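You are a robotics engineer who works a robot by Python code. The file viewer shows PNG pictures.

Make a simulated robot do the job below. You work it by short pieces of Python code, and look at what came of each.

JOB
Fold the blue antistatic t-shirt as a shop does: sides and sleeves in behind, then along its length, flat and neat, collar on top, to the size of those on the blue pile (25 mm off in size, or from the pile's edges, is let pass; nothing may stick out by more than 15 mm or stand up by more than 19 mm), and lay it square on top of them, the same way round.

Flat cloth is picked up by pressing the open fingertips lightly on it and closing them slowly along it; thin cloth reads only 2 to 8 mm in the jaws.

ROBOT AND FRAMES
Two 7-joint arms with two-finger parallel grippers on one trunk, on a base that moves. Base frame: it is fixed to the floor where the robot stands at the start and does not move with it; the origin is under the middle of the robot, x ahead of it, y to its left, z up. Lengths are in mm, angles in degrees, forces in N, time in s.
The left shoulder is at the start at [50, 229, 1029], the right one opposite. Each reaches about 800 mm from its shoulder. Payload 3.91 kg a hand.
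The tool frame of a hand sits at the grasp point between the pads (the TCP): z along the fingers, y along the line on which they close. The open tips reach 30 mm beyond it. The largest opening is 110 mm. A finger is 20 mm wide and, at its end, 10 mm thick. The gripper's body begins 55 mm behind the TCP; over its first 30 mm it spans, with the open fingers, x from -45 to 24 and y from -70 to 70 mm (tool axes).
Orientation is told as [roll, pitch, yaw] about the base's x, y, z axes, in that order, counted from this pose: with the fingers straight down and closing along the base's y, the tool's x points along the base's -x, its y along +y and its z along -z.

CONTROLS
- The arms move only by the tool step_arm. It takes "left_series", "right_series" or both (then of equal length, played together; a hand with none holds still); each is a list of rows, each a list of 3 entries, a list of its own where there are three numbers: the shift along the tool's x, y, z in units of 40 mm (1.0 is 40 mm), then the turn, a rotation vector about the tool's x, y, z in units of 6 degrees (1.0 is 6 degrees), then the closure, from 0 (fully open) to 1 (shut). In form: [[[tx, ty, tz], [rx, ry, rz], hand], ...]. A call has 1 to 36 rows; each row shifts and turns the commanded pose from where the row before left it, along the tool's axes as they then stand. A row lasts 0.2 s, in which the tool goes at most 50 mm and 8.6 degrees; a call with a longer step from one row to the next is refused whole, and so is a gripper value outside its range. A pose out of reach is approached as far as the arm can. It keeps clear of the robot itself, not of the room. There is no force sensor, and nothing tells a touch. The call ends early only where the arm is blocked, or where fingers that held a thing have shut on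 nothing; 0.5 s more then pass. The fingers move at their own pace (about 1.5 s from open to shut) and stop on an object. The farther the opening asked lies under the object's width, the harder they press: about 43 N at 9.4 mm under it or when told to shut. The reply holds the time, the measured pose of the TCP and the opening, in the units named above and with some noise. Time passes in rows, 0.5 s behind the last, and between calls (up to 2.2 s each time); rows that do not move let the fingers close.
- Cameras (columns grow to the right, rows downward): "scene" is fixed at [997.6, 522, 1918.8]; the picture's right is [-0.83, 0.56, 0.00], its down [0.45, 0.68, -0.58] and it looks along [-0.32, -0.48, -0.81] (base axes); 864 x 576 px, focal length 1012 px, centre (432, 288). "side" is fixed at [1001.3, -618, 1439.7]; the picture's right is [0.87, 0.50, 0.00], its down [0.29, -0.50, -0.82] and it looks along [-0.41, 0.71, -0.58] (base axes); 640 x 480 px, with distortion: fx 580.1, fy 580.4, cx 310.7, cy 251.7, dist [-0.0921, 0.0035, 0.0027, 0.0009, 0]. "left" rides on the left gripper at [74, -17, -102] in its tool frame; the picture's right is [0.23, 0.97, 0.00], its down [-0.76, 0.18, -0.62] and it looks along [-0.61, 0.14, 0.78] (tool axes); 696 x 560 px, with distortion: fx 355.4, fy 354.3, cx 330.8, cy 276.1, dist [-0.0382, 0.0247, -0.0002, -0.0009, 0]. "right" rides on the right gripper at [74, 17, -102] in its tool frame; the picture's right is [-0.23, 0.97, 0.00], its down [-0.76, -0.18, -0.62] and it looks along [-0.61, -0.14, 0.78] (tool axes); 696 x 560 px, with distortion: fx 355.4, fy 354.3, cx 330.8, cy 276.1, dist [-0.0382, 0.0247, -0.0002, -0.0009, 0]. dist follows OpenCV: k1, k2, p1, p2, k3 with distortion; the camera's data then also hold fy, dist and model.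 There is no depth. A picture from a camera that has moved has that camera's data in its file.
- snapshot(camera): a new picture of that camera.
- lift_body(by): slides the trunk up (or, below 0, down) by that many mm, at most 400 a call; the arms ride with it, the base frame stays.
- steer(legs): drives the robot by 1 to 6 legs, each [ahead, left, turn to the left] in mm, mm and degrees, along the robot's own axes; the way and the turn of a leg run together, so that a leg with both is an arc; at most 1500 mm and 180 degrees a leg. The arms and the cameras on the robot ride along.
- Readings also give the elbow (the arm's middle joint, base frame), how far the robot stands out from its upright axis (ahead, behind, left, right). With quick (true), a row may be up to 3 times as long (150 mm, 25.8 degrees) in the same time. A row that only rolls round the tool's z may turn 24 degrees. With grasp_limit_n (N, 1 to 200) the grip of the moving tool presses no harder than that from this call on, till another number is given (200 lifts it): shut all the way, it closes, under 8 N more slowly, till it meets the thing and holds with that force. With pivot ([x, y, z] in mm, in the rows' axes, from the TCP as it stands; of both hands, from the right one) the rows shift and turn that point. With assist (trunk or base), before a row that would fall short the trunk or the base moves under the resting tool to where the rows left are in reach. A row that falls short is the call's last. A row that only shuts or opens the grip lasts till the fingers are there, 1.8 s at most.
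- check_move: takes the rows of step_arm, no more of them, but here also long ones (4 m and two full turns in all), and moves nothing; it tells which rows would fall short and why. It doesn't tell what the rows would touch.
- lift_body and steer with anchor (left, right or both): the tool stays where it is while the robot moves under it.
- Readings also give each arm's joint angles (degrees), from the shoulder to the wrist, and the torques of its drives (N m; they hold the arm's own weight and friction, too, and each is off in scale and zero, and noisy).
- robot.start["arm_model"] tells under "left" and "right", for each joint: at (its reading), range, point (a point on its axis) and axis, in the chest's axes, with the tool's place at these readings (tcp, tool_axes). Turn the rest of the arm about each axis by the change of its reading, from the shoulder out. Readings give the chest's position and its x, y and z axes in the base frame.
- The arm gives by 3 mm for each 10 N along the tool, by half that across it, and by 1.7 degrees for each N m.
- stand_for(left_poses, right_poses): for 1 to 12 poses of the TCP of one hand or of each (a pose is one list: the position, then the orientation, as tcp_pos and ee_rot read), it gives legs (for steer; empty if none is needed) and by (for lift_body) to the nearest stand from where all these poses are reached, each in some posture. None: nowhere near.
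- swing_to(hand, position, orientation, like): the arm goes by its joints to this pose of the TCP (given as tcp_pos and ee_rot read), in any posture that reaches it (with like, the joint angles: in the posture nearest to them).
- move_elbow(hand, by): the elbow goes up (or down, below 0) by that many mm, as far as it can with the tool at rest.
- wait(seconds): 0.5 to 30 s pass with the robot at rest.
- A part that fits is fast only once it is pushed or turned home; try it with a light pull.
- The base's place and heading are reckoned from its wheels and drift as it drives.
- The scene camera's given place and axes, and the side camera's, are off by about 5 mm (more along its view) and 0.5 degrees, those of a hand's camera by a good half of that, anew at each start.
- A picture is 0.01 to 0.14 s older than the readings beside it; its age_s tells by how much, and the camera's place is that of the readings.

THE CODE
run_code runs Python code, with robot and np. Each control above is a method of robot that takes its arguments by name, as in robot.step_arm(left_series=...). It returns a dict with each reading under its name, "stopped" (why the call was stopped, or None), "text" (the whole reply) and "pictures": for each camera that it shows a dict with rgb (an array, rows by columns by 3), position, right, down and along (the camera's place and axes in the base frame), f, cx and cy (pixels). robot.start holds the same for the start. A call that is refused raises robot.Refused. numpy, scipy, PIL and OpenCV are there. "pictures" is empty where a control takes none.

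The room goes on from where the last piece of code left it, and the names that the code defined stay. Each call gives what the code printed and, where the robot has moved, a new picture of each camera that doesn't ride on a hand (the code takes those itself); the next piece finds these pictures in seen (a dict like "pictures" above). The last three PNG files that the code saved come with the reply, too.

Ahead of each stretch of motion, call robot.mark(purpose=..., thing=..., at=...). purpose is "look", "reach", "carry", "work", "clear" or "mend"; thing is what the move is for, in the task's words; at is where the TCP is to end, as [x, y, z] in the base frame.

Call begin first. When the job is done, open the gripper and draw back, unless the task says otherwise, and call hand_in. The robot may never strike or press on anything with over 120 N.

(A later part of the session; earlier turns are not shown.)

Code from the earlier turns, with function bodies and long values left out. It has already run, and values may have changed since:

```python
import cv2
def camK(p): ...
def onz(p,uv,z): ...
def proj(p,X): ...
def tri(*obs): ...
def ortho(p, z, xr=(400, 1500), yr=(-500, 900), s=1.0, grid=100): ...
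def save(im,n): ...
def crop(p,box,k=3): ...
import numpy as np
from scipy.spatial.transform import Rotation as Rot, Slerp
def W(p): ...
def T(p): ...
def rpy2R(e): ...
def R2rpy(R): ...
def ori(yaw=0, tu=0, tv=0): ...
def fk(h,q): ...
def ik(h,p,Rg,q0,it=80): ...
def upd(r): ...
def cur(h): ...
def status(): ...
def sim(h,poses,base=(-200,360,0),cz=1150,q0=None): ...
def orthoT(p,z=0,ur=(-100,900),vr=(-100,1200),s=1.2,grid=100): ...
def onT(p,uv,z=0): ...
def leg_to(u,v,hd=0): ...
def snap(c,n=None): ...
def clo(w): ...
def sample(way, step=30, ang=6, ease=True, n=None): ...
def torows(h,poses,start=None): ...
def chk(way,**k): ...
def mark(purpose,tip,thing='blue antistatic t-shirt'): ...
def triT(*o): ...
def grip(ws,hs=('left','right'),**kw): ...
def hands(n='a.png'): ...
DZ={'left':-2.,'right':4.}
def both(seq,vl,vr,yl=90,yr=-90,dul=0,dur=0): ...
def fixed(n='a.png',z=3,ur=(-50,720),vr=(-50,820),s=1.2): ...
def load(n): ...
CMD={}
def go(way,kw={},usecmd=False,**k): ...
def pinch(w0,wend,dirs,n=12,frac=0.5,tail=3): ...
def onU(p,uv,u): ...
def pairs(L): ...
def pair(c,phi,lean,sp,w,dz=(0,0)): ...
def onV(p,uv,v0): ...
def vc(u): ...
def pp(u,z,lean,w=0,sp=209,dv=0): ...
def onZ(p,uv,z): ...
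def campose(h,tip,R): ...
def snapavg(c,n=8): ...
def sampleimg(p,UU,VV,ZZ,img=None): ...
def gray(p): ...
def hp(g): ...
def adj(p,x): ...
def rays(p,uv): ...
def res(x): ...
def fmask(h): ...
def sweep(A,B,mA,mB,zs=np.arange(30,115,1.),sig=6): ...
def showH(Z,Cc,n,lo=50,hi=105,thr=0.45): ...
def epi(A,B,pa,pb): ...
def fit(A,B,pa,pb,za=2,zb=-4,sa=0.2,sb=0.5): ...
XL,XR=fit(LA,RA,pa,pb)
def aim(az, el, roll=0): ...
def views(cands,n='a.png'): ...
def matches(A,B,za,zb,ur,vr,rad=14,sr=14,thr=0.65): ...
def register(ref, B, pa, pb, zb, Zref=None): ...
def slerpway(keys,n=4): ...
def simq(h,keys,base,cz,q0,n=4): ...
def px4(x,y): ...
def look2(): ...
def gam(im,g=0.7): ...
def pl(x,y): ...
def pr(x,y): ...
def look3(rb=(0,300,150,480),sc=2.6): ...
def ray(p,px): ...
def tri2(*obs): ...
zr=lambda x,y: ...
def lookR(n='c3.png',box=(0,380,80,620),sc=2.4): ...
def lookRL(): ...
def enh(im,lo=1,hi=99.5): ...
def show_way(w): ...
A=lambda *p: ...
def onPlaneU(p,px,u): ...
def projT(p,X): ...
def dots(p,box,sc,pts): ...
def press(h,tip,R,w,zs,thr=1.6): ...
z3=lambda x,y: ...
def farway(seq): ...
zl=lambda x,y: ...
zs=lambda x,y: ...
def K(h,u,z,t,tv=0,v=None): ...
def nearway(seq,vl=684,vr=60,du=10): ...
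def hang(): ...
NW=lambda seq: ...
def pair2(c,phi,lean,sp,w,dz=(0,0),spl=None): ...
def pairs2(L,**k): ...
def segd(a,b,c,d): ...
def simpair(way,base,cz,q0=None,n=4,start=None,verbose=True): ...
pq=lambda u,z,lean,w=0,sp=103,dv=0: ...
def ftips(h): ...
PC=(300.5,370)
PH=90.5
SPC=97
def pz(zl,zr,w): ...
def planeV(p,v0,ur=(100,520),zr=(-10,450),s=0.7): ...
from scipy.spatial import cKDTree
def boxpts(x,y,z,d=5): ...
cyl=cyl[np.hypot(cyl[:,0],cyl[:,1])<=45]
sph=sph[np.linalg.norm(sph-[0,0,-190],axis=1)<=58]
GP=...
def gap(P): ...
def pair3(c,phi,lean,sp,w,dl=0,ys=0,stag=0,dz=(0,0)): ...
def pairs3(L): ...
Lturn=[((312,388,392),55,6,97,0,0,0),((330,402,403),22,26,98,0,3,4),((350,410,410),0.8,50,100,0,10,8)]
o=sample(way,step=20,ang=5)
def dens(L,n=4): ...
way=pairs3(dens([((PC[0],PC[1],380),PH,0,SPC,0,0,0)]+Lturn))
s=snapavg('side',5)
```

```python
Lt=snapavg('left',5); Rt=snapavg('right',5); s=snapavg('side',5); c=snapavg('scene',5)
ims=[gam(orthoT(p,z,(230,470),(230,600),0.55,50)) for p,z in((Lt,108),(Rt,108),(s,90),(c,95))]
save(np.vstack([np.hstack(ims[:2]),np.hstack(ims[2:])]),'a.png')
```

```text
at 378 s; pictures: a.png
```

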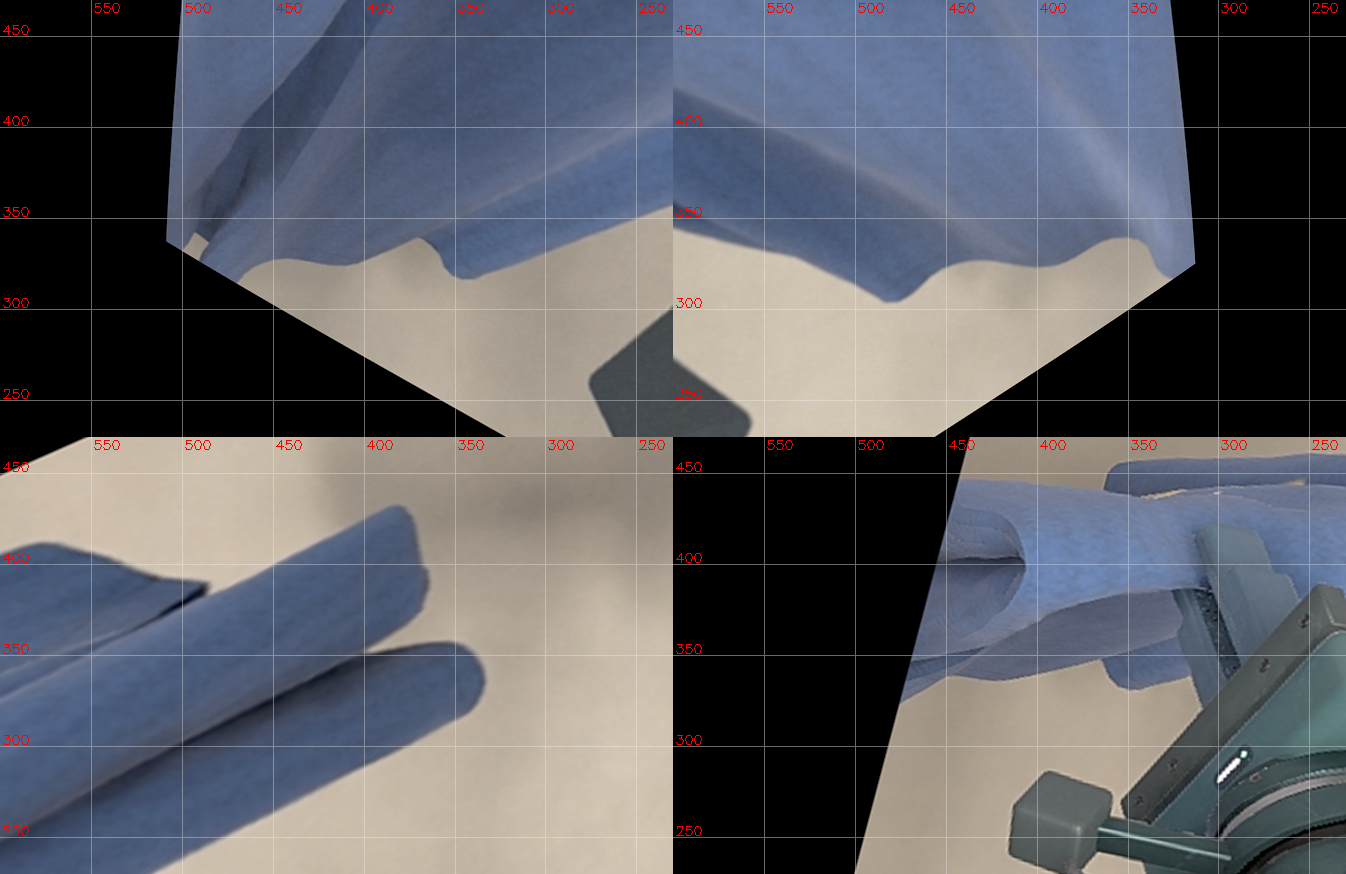

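```python
def crop(p,box,sc,g=20):
    im=np.ascontiguousarray(gam(cv2.resize(p['rgb'][box[0]:box[1],box[2]:box[3]],None,fx=sc,fy=sc,interpolation=cv2.INTER_CUBIC)))
    for y in range(int(np.ceil(box[0]/g)*g),box[1],g):
        cv2.putText(im,str(y),(0,int((y-box[0]+.5)*sc)+4),0,0.4,(255,0,0),1); cv2.line(im,(28,int((y-box[0]+.5)*sc)),(38,int((y-box[0]+.5)*sc)),(255,0,0),1)
    for x in range(int(np.ceil(box[2]/g)*g),box[3],g):
        cv2.putText(im,str(x),(int((x-box[2]+.5)*sc)-12,12),0,0.4,(255,0,0),1); cv2.line(im,(int((x-box[2]+.5)*sc),15),(int((x-box[2]+.5)*sc),25),(255,0,0),1)
    return im
save(np.hstack([crop(s,(50,380,450,640),3.2),crop(c,(246,576,70,270),3.2)]),'a.png')
print(T(np.array(s['position'])).round(),T(np.array(c['position'])).round(),T(np.array(Lt['position'])).round(),T(np.array(Rt['position'])).round())
```

```text
[ 615. -200.  641.] [ 239.  876. 1120.] [254. 551. 487.] [260. 267. 493.]
at 378 s; pictures: a.png
```

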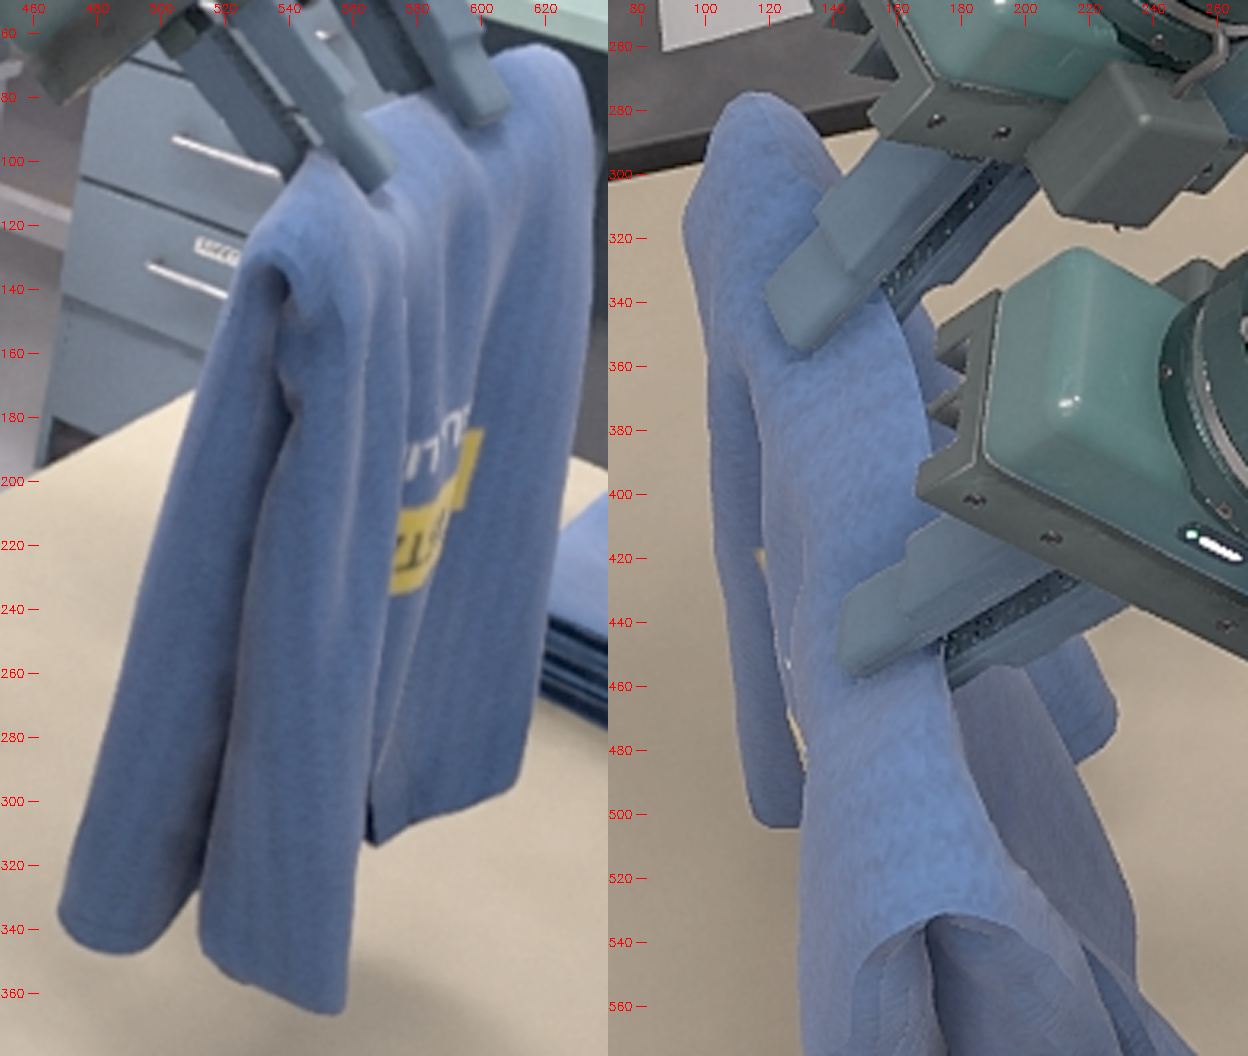

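```python
mark('carry',(330,919,68))
r=upd(robot.steer(legs=[leg_to(-170,921)])); print(r['stopped']); status()
Lp=snapavg('left',6); Rp=snapavg('right',6)
save(np.hstack([Lp['rgb'],Rp['rgb']]),'a.png')
ims=[gam(orthoT(p,50,(200,470),(720,1120),0.55,50)) for p in(Lp,Rp)]
save(np.hstack(ims),'b.png')
```

```text
None
left tip [350.1 979.8 408. ] z [ 0.75 -0.11 -0.65] -x [-0.23 -0.97 -0.09] w 6.6 q [104.6, 32.0, -92.0, 117.6, 55.1, -79.7, -14.8] tq [13.38, -0.31, 6.05, -3.31, -0.95, -0.16, 0.13] elb [ 143. 1304.  550.]
right tip [353.  879.7 414. ] z [ 0.75  0.14 -0.65] -x [-0.26  0.96 -0.08] w 7.0 q [117.7, 30.1, -105.3, 116.5, 60.8, -67.9, -10.9] tq [9.01, 1.1, 8.97, -3.23, -1.1, -0.18, -0.08] elb [124. 559. 606.]
chest [-173.3  928.2  481.9] base [623.4, 709.1, -19.4] t 383.3 stopped None
at 384 s; pictures: scene, side, a.png, b.png
```

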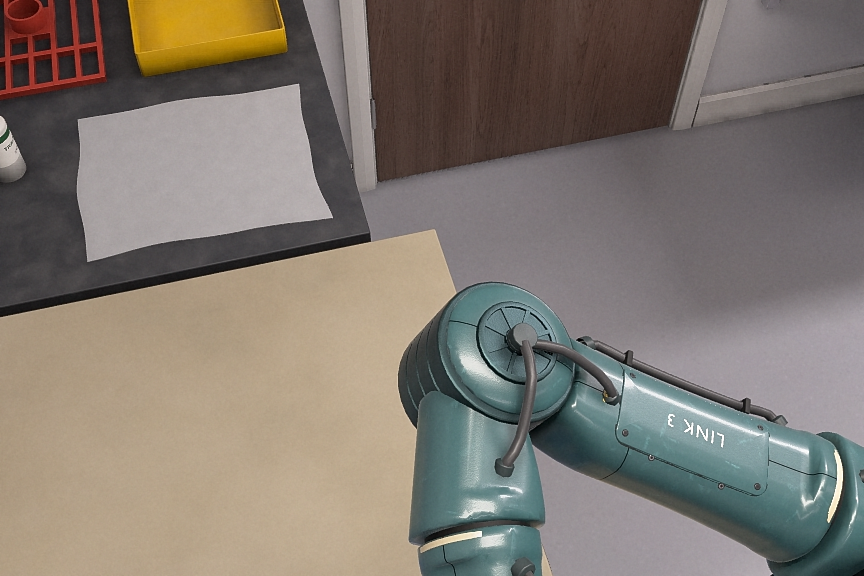

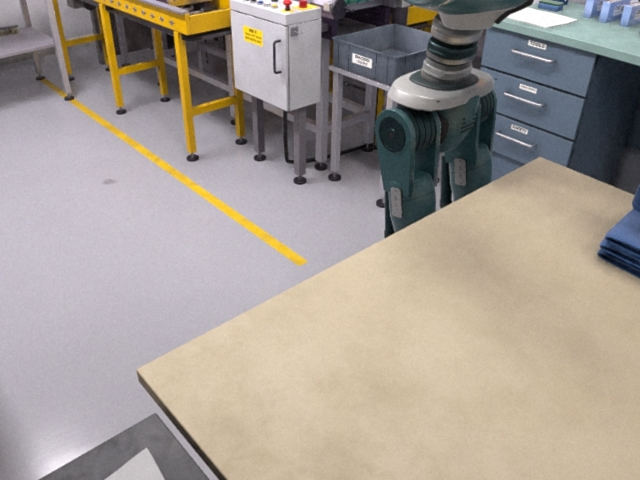

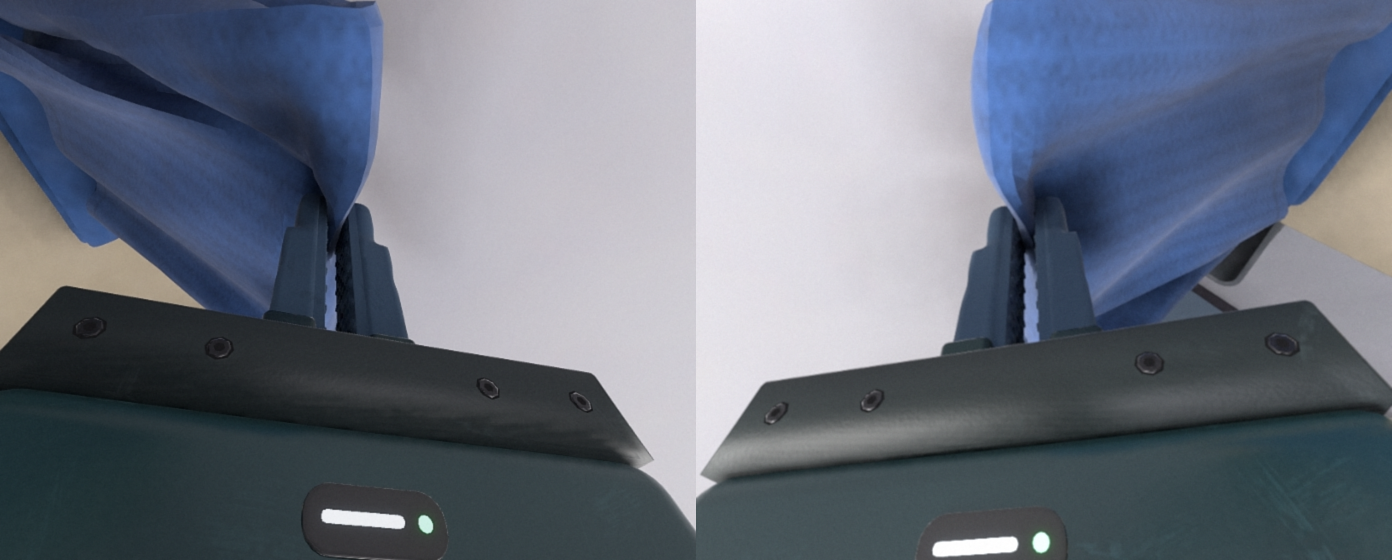

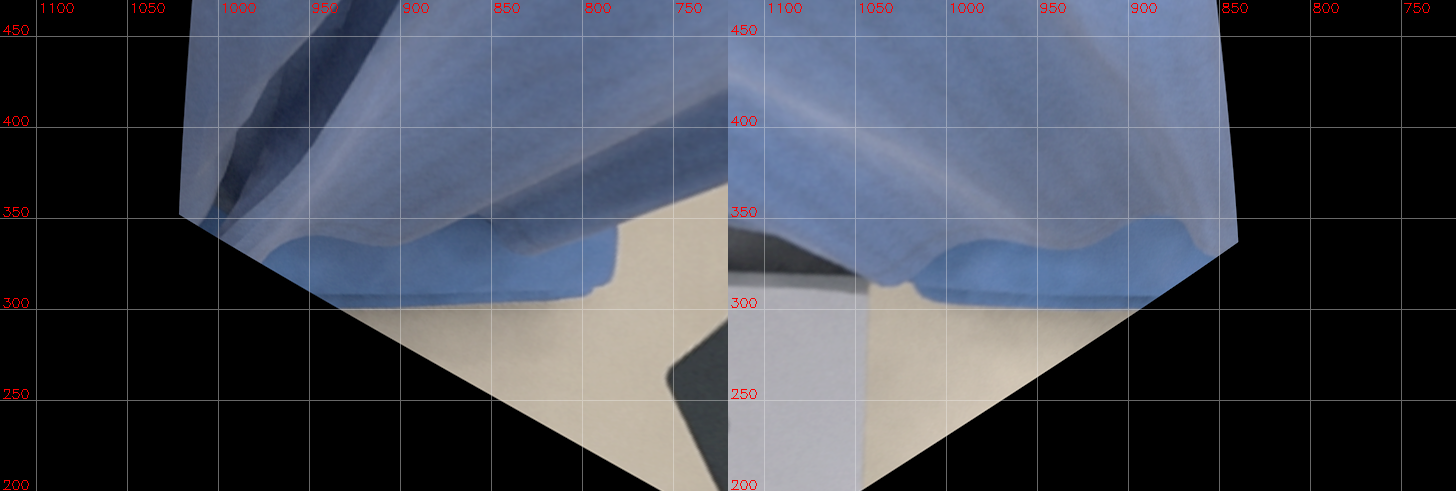

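```python
vc=lambda u:913+(u-325)*0.014
def p3(u,z,lean,dl,ys,w=0,sp=100,dv=0): return ((u,vc(u)+dv,z),0.8,lean,sp,w,dl,ys)
for uf in(680,672,664):
    way=pairs3([p3(450,416,57,10,6),p3(570,416,67,10,4),p3(uf,405,76,10,2)])
    print(uf); chk(way,step=25)
o=sample(way,step=25); print([gap((a,b))[0] for a,b in zip(o['left'],o['right'])])
```

```text
680
15 rows: every row is in reach
672
15 rows: every row is in reach
664
14 rows: every row is in reach
[24, 25, 25, 25, 25, 25, 26, 26, 26, 26, 26, 26, 26, 26]
at 384 s; pictures: scene, side
```

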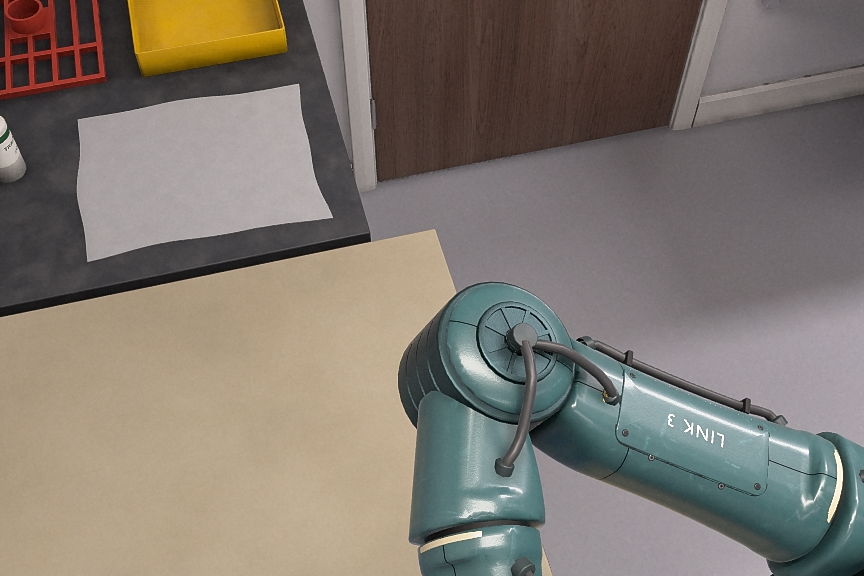

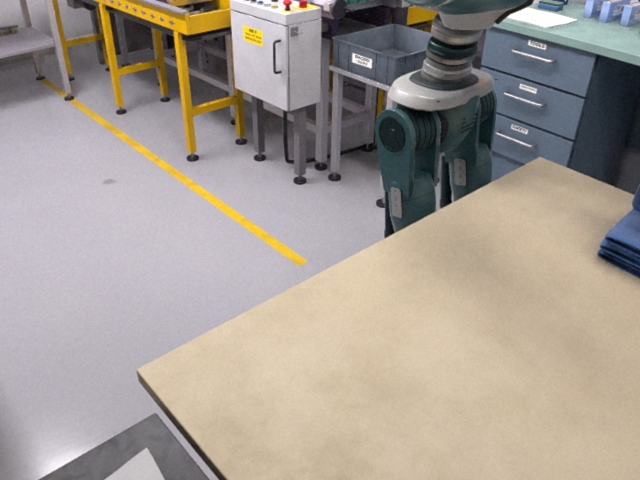

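```python
way=pairs3([p3(450,416,57,10,6),p3(570,416,67,10,4),p3(678,405,76,10,2)])
go(way,step=24)
r=upd(robot.lift_body(by=-70)); status()
a,b=hands('a.png')
way=pairs3([p3(626,325,65,10,4),p3(560,262,54,8,4),p3(500,203,46,6,3)])
o=sample(way,step=18); print([gap((x,y))[0] for x,y in zip(o['left'],o['right'])])
chk(way,step=18)
```

```text
left tip [676.9 968.3 403.2] z [ 0.96 -0.12 -0.26] -x [-0.16 -0.98 -0.14] w 6.6 q [88.2, -10.3, -91.7, 10.1, 46.2, -19.0, -51.3] tq [19.43, 0.58, 1.08, -2.31, -0.38, 0.67, 0.14] elb [ 178. 1081.  471.]
right tip [678.2 868.6 408.9] z [ 0.95  0.14 -0.26] -x [-0.18  0.97 -0.14] w 6.8 q [91.1, -4.5, -105.7, 18.7, 55.7, -17.6, -46.3] tq [13.88, 0.93, 3.15, -3.92, -0.62, 0.36, 0.02] elb [183. 742. 482.]
chest [-173.3  928.9  481.6] base [623.5, 709.3, -19.4] t 387.5 stopped None
left tip [676.4 968.  333.3] z [ 0.96 -0.12 -0.26] -x [-0.16 -0.98 -0.14] w 6.6 q [88.1, -10.0, -91.6, 10.8, 45.0, -19.2, -50.1] tq [19.24, 1.21, 0.71, -1.76, -0.53, 0.43, 0.22] elb [ 179. 1082.  402.]
right tip [677.8 868.7 339.6] z [ 0.96  0.14 -0.26] -x [-0.18  0.97 -0.14] w 6.8 q [91.6, -4.7, -109.1, 18.8, 57.5, -17.1, -44.7] tq [13.8, 1.55, 3.55, -3.46, -0.37, 0.41, -0.11] elb [183. 742. 415.]
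chest [-173.5  929.   412.6] base [623.5, 709.2, -19.4] t 389.0 stopped None
[25, 25, 25, 25, 24, 24, 24, 24, 24, 23, 23, 24, 24, 24]
14 rows: every row is in reach
at 391 s; pictures: scene, side, a.png
```

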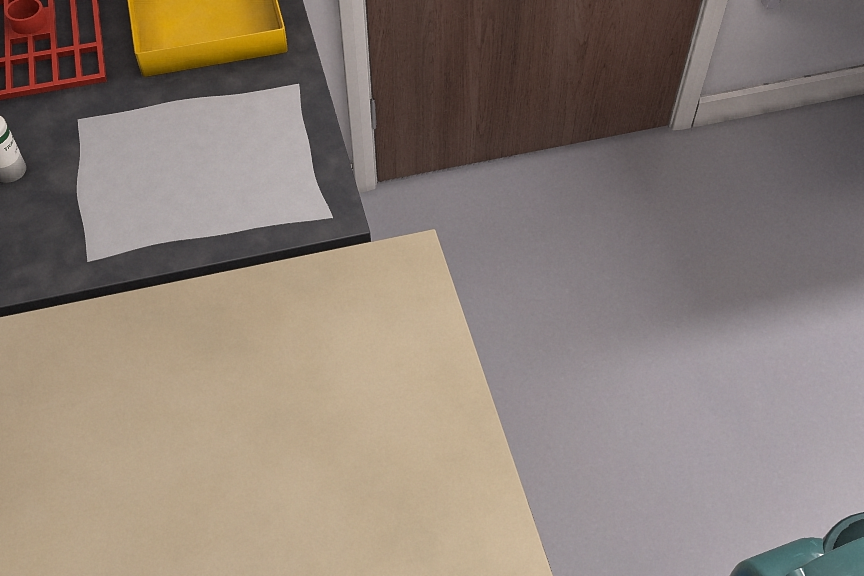

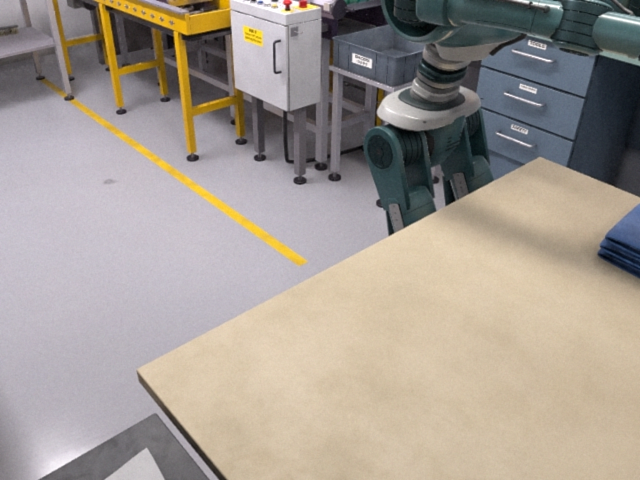

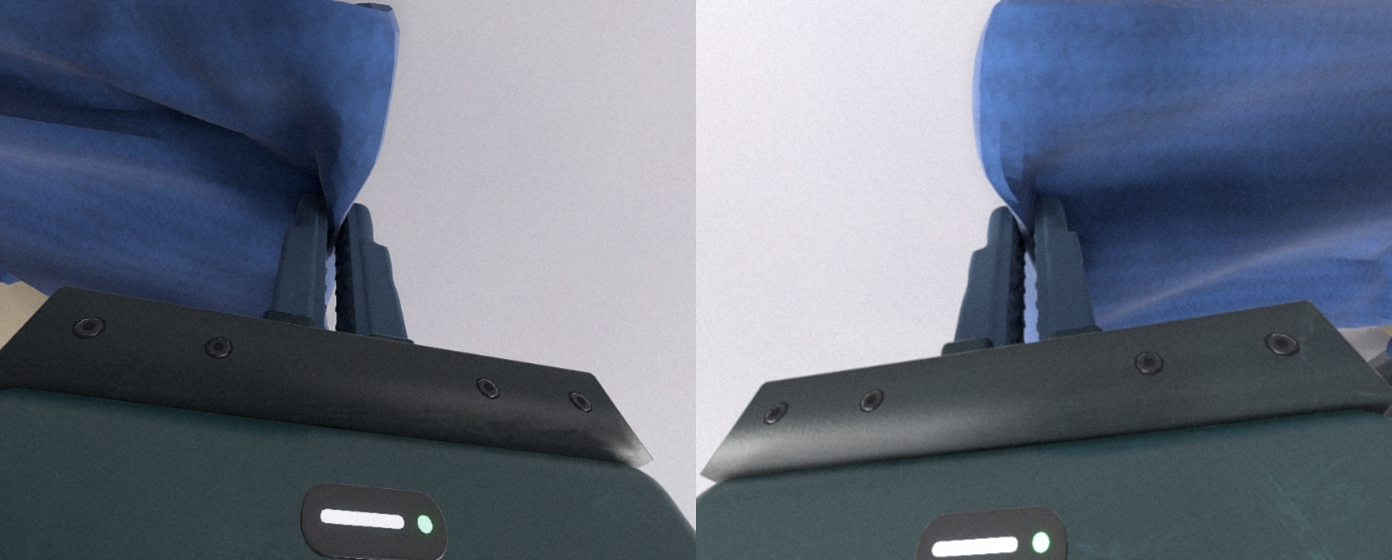

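```python
go(way,step=18)
L1=snapavg('left',5); R1=snapavg('right',5)
save(np.hstack([gam(L1['rgb']),gam(R1['rgb'])]),'a.png')
save(np.hstack([gam(orthoT(p,52,(380,720),(720,1120),0.55,50)) for p in(L1,R1)]),'b.png')
```

```text
left tip [500.5 966.3 200.2] z [ 0.71 -0.09 -0.69] -x [-0.14 -0.99 -0.01] w 6.5 q [88.6, 18.1, -99.1, 78.0, 47.5, -56.9, -21.2] tq [16.55, -0.34, 6.05, -1.69, -0.74, 0.02, 0.26] elb [ 179. 1234.  402.]
right tip [501.7 865.  206.4] z [ 0.7   0.11 -0.7 ] -x [-0.17  0.99 -0.01] w 6.6 q [97.4, 19.9, -111.2, 79.6, 55.8, -48.4, -19.9] tq [11.6, 0.55, 9.61, -2.32, -0.62, 0.02, -0.09] elb [172. 611. 444.]
chest [-173.2  929.1  412.7] base [623.5, 709.2, -19.4] t 394.1 stopped None
at 394 s; pictures: scene, side, a.png, b.png
```

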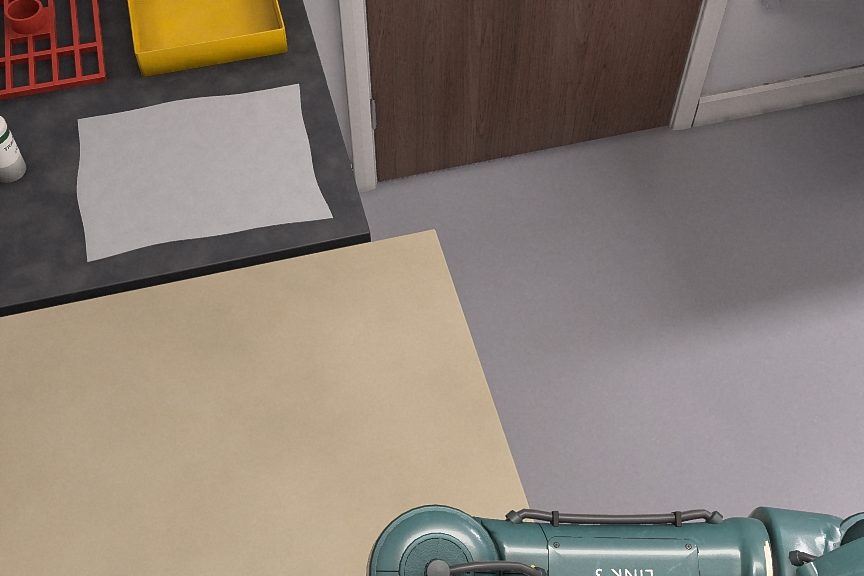

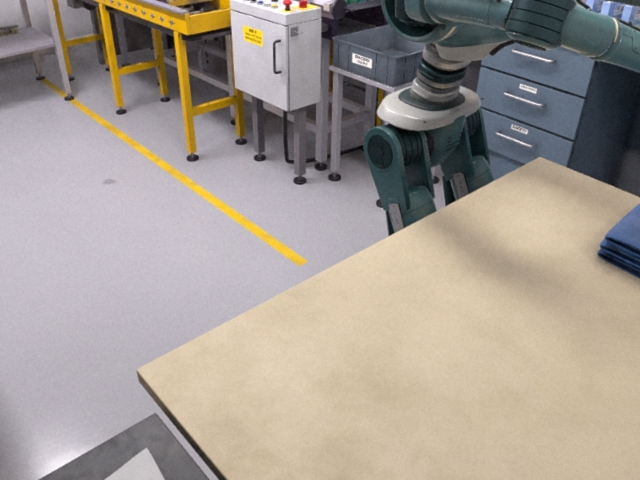

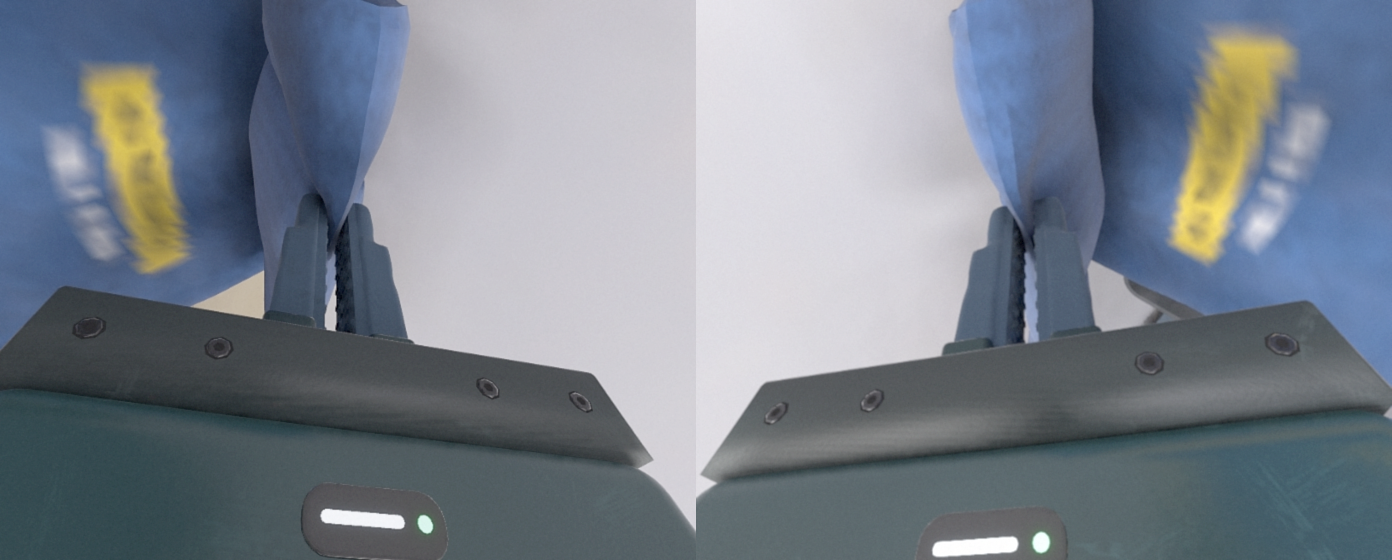

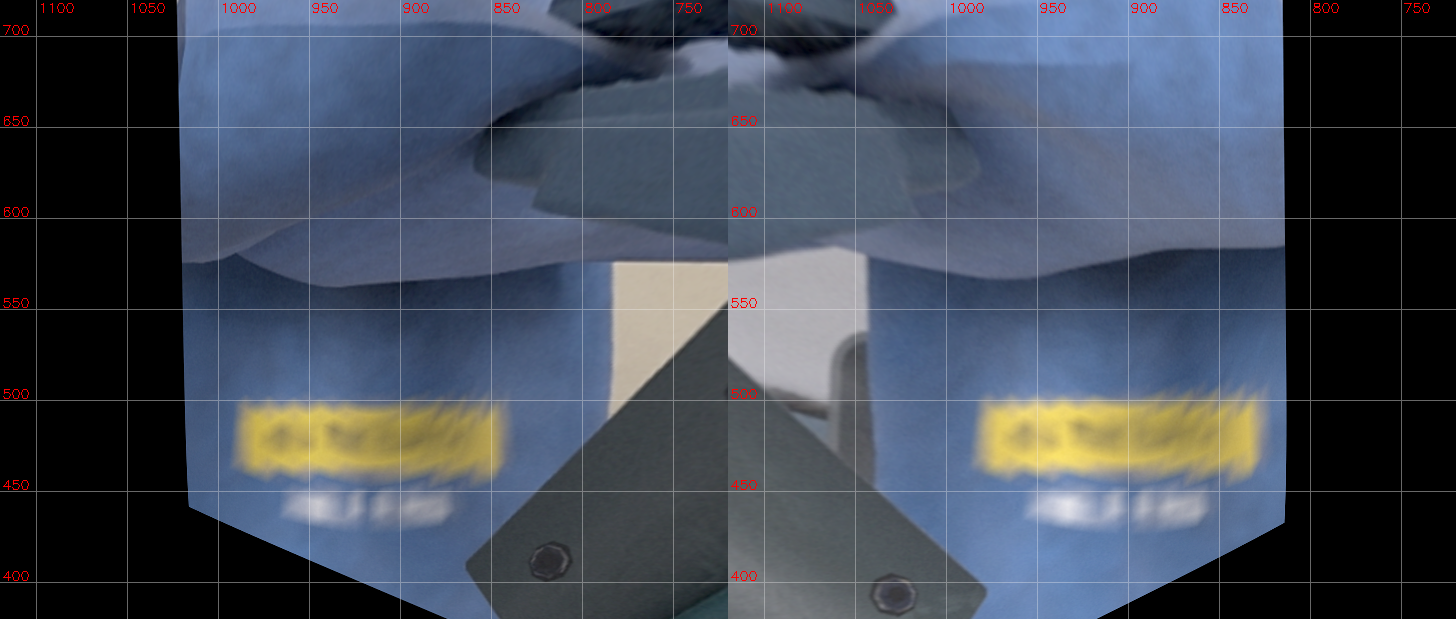

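```python
vc=lambda u:910.5+(u-325)*0.014
way=pairs3([p3(400,106,37,2,1,0,99),p3(368,80,35,0,0,0,98),p3(331,69,35,0,0,0,98)])
o=sample(way,step=16); print([gap((x,y))[0] for x,y in zip(o['left'],o['right'])])
go(way,step=16)
L2=snapavg('left',5); R2=snapavg('right',5); s=snapavg('side',5)
save(np.hstack([gam(L2['rgb']),gam(R2['rgb'])]),'a.png')
save(np.hstack([gam(orthoT(p,70,(250,720),(720,1120),0.6,50)) for p in(L2,R2)]),'b.png')
save(crop(s,(130,300,540,640),6),'c.png')
```

```text
[25, 25, 26, 26, 27, 27, 28, 28, 29, 30, 32, 33, 33, 33, 33]
left tip [330.2 958.3  67.2] z [ 0.57 -0.13 -0.81] -x [-0.07 -0.99  0.11] w 6.6 q [74.7, 25.3, -103.4, 104.5, 34.2, -66.4, 4.7] tq [13.28, -0.3, 5.55, 1.03, -0.14, 0.09, 0.17] elb [ 155. 1272.  331.]
right tip [332.4 861.9  74.1] z [ 0.58  0.15 -0.8 ] -x [-0.09  0.99  0.12] w 7.2 q [85.5, 29.1, -115.7, 108.3, 35.5, -57.4, 10.1] tq [7.67, -0.19, 6.05, 2.82, 0.6, 0.13, 0.09] elb [153. 563. 381.]
chest [-173.5  929.   412.1] base [623.5, 709.2, -19.4] t 397.9 stopped None
at 398 s; pictures: scene, side, a.png, b.png, c.png
```

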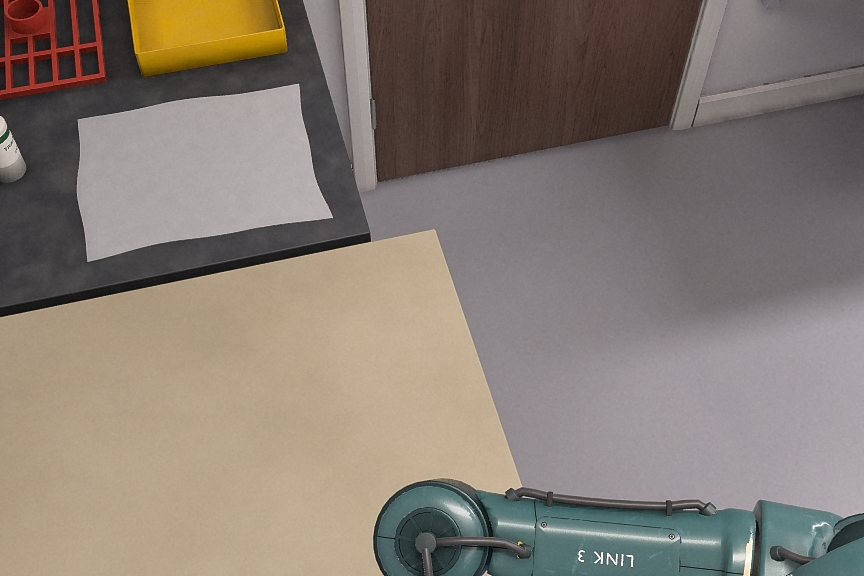

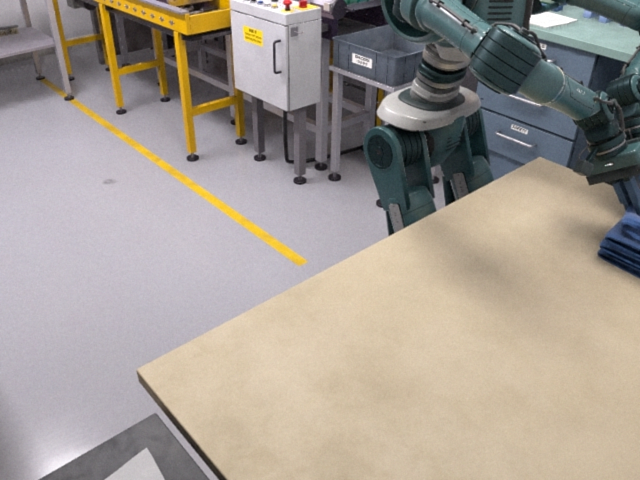

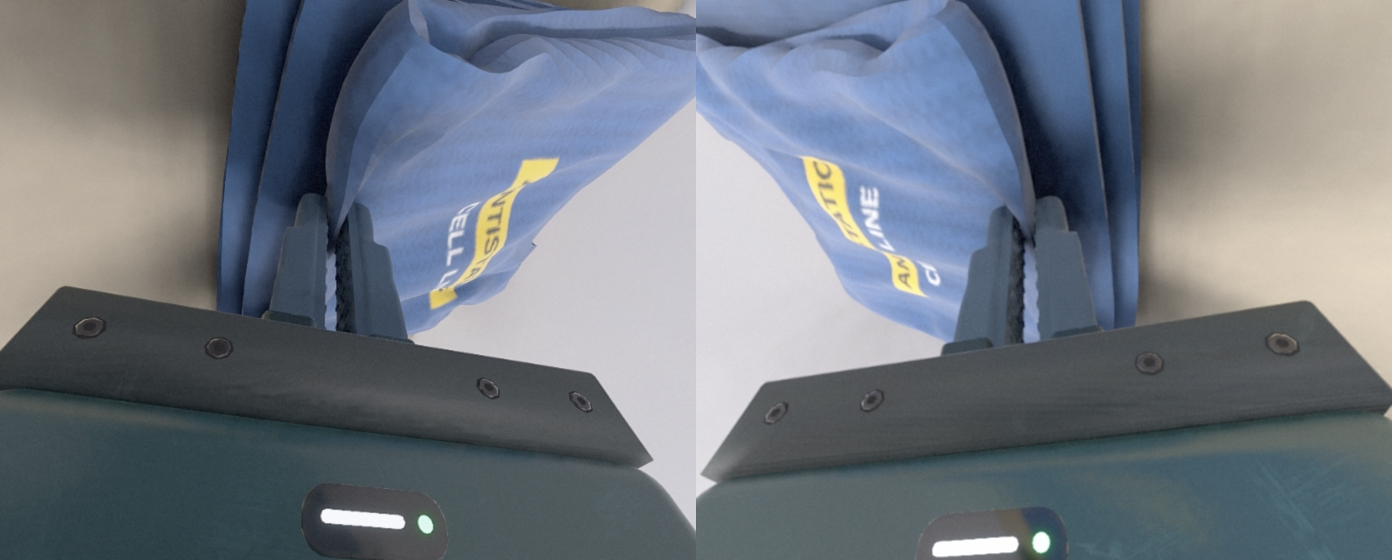

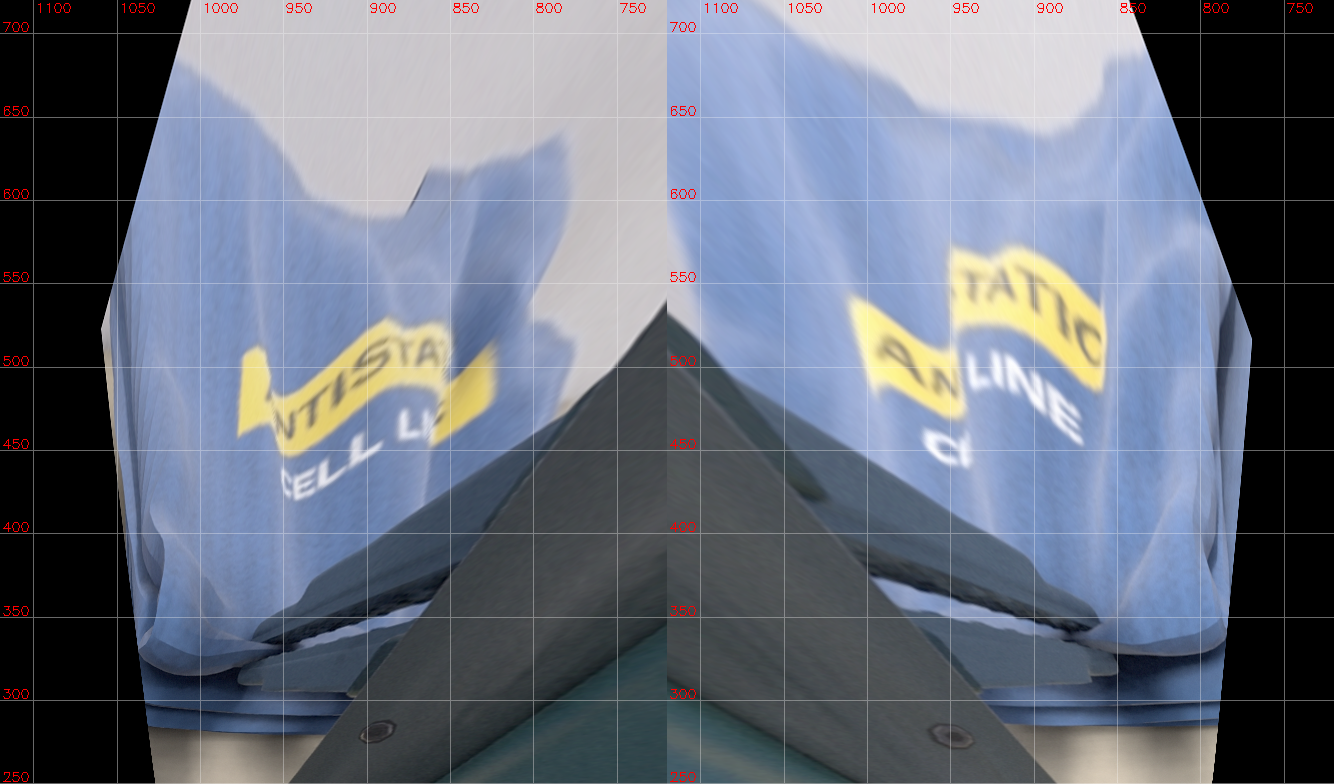

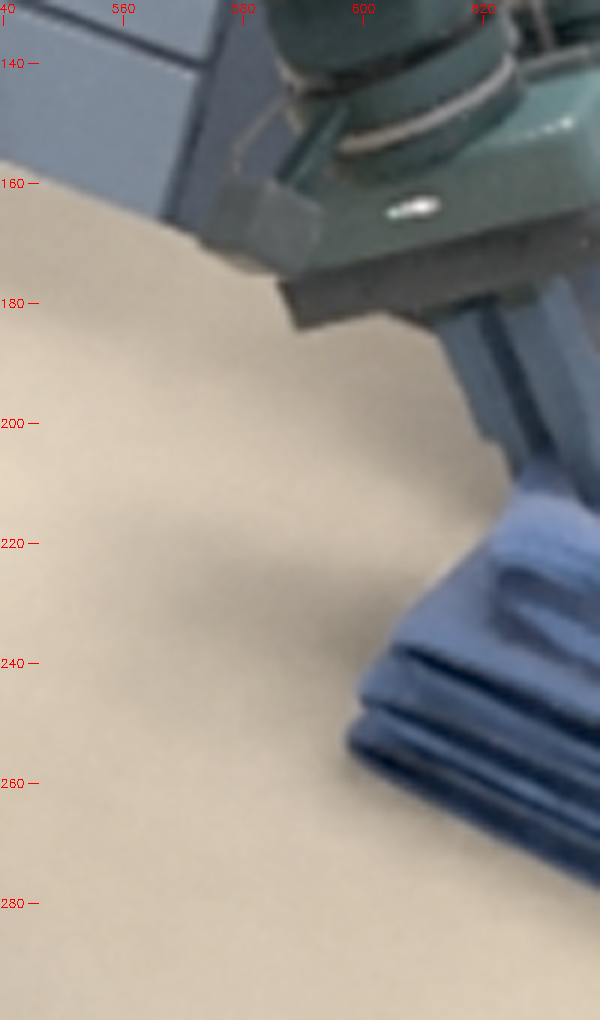

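```python
L2=snapavg('left',10); R2=snapavg('right',10)
def fmask2(h):
    m=np.ones((560,696),np.uint8)
    pl=np.array([(0,340),(60,282),(262,308),(282,222),(300,188),(372,200),(392,245),(418,340),(600,370),(696,440),(696,560),(0,560)])
    pr=np.array([(0,440),(62,378),(240,340),(272,248),(295,200),(365,192),(388,230),(408,320),(615,297),(696,400),(696,560),(0,560)])
    cv2.fillPoly(m,[pl if h=='left' else pr],0); return m.astype(np.float32)
print(T(np.array(L2['position'])).round(),T(np.array(R2['position'])).round())
La_,Ra_=adj(L2,XL),adj(R2,XR)
save(np.hstack([crop(L2,(0,340,330,696),2.6),crop(R2,(0,340,0,366),2.6)]),'a.png')
Z,Cc=sweep(La_,Ra_,fmask2('left'),fmask2('right'),sig=7); showH(Z,Cc,'b.png',thr=0.35);
```

```text
[ 246. 1049.  156.] [249. 769. 162.]
at 398 s; pictures: a.png, b.png
```

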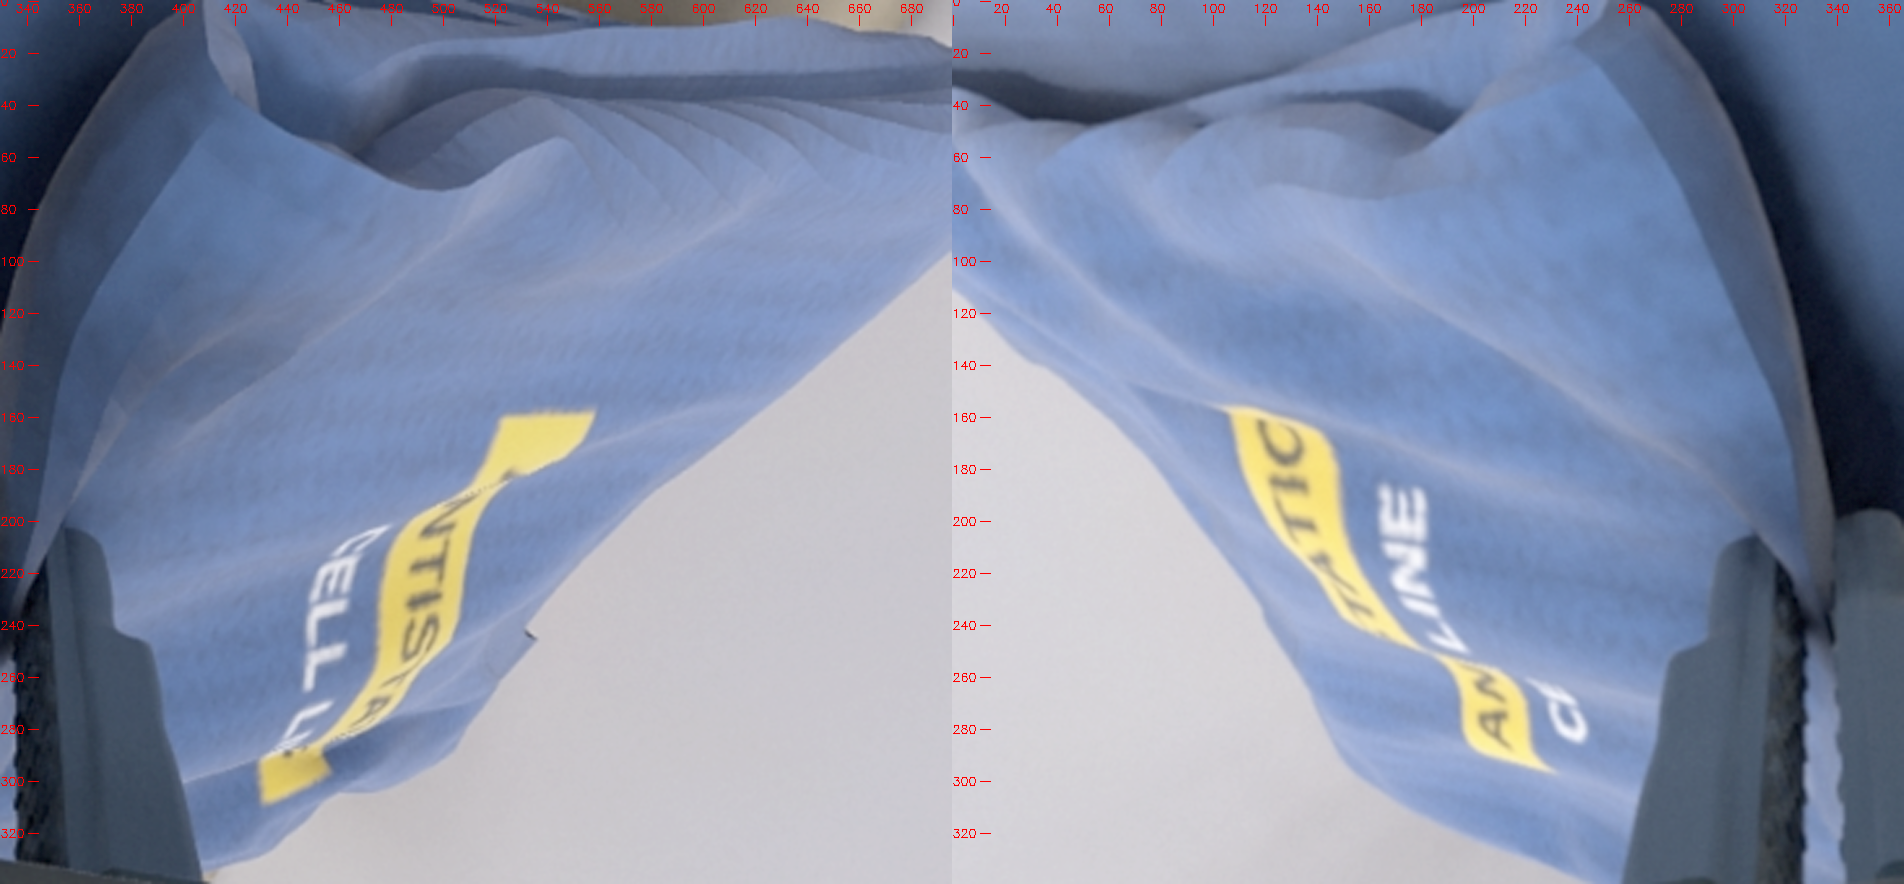

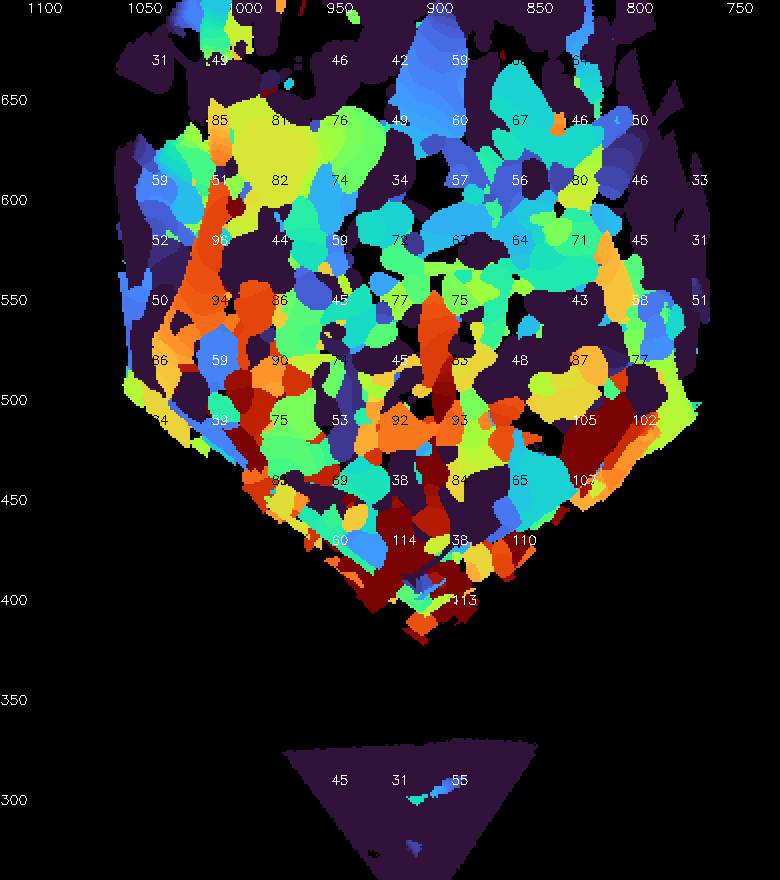

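```python
mark('work',(300,910,63))
way=pairs3([p3(327,77,31,0,0,28,98),p3(315,82,14,0,0,29,100),p3(303,76,0,0,0,29,102),p3(300,64,0,0,0,29,102)])
o=sample(way,step=8,ang=3.5); print([gap((x,y))[0] for x,y in zip(o['left'],o['right'])]); print([round(110*(1-x[2])) for x in o['left']])
chk(way,step=8,ang=3.5)
```

```text
[32, 33, 33, 34, 34, 35, 35, 35, 36, 36, 37, 37, 37, 37]
[9, 25, 28, 28, 29, 29, 29, 29, 29, 29, 29, 29, 29, 29]
14 rows: every row is in reach
at 398 s; pictures: scene, side
```

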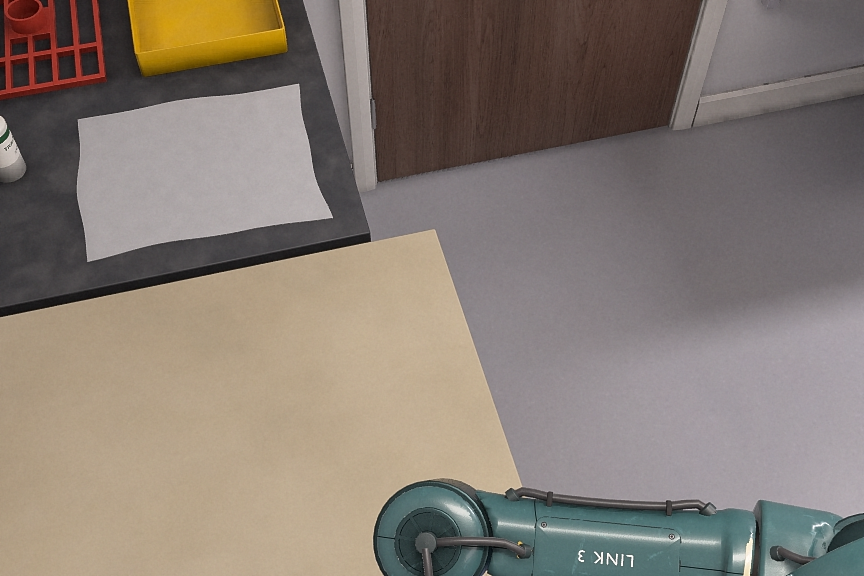

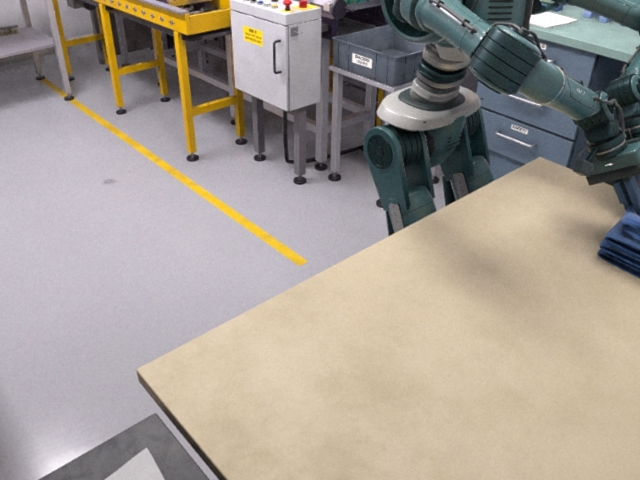

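```python
go(pairs3([p3(326,77,31,0,0,28,98)]),step=5,ang=2,usecmd=True)
go(pairs3([p3(315,82,14,0,0,29,100),p3(303,76,0,0,0,29,102),p3(300,65,0,0,0,29,102)]),step=8,ang=3.5,usecmd=True)
print([round(cur(h)[0][2]-CMD[h][0][2],1) for h in('left','right')])
L3=snapavg('left',4); R3=snapavg('right',4); s=snapavg('side',5)
save(np.hstack([gam(L3['rgb']),gam(R3['rgb'])]),'a.png')
save(crop(s,(130,300,540,640),5),'c.png')
```

```text
left tip [324.5 958.8  75.5] z [ 0.51 -0.13 -0.85] -x [-0.06 -0.99  0.12] w 28.3 q [76.2, 25.7, -102.0, 104.9, 40.8, -66.9, 1.9] tq [13.6, -0.17, 6.12, -0.22, -0.47, 0.2, 0.16] elb [ 157. 1273.  340.]
right tip [326.5 862.2  80.6] z [ 0.51  0.15 -0.84] -x [-0.08  0.99  0.12] w 27.9 q [87.6, 29.2, -115.0, 108.2, 43.4, -56.9, 6.3] tq [9.39, 0.36, 9.11, 1.11, -0.62, -0.02, 0.03] elb [154. 563. 392.]
chest [-173.5  928.9  412.1] base [623.5, 709.2, -19.4] t 399.2 stopped None
left tip [298.5 960.4  64.1] z [-0.   -0.14 -0.99] -x [ 0.02 -0.99  0.14] w 28.5 q [76.6, 22.0, -95.2, 86.7, 81.5, -71.7, -23.1] tq [15.05, -0.27, 5.59, -0.03, 0.06, 0.08, 0.24] elb [ 165. 1254.  342.]
right tip [300.6 859.5  69. ] z [ 0.    0.14 -0.99] -x [-0.02  0.99  0.14] w 27.9 q [87.8, 25.3, -109.9, 89.8, 91.7, -61.6, -27.5] tq [9.58, 0.58, 8.36, 0.47, 0.11, 0.04, 0.02] elb [162. 582. 394.]
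chest [-173.7  929.   411.7] base [623.5, 709.2, -19.4] t 402.1 stopped None
[np.float64(1.1), np.float64(0.0)]
at 402 s; pictures: scene, side, a.png, c.png
```

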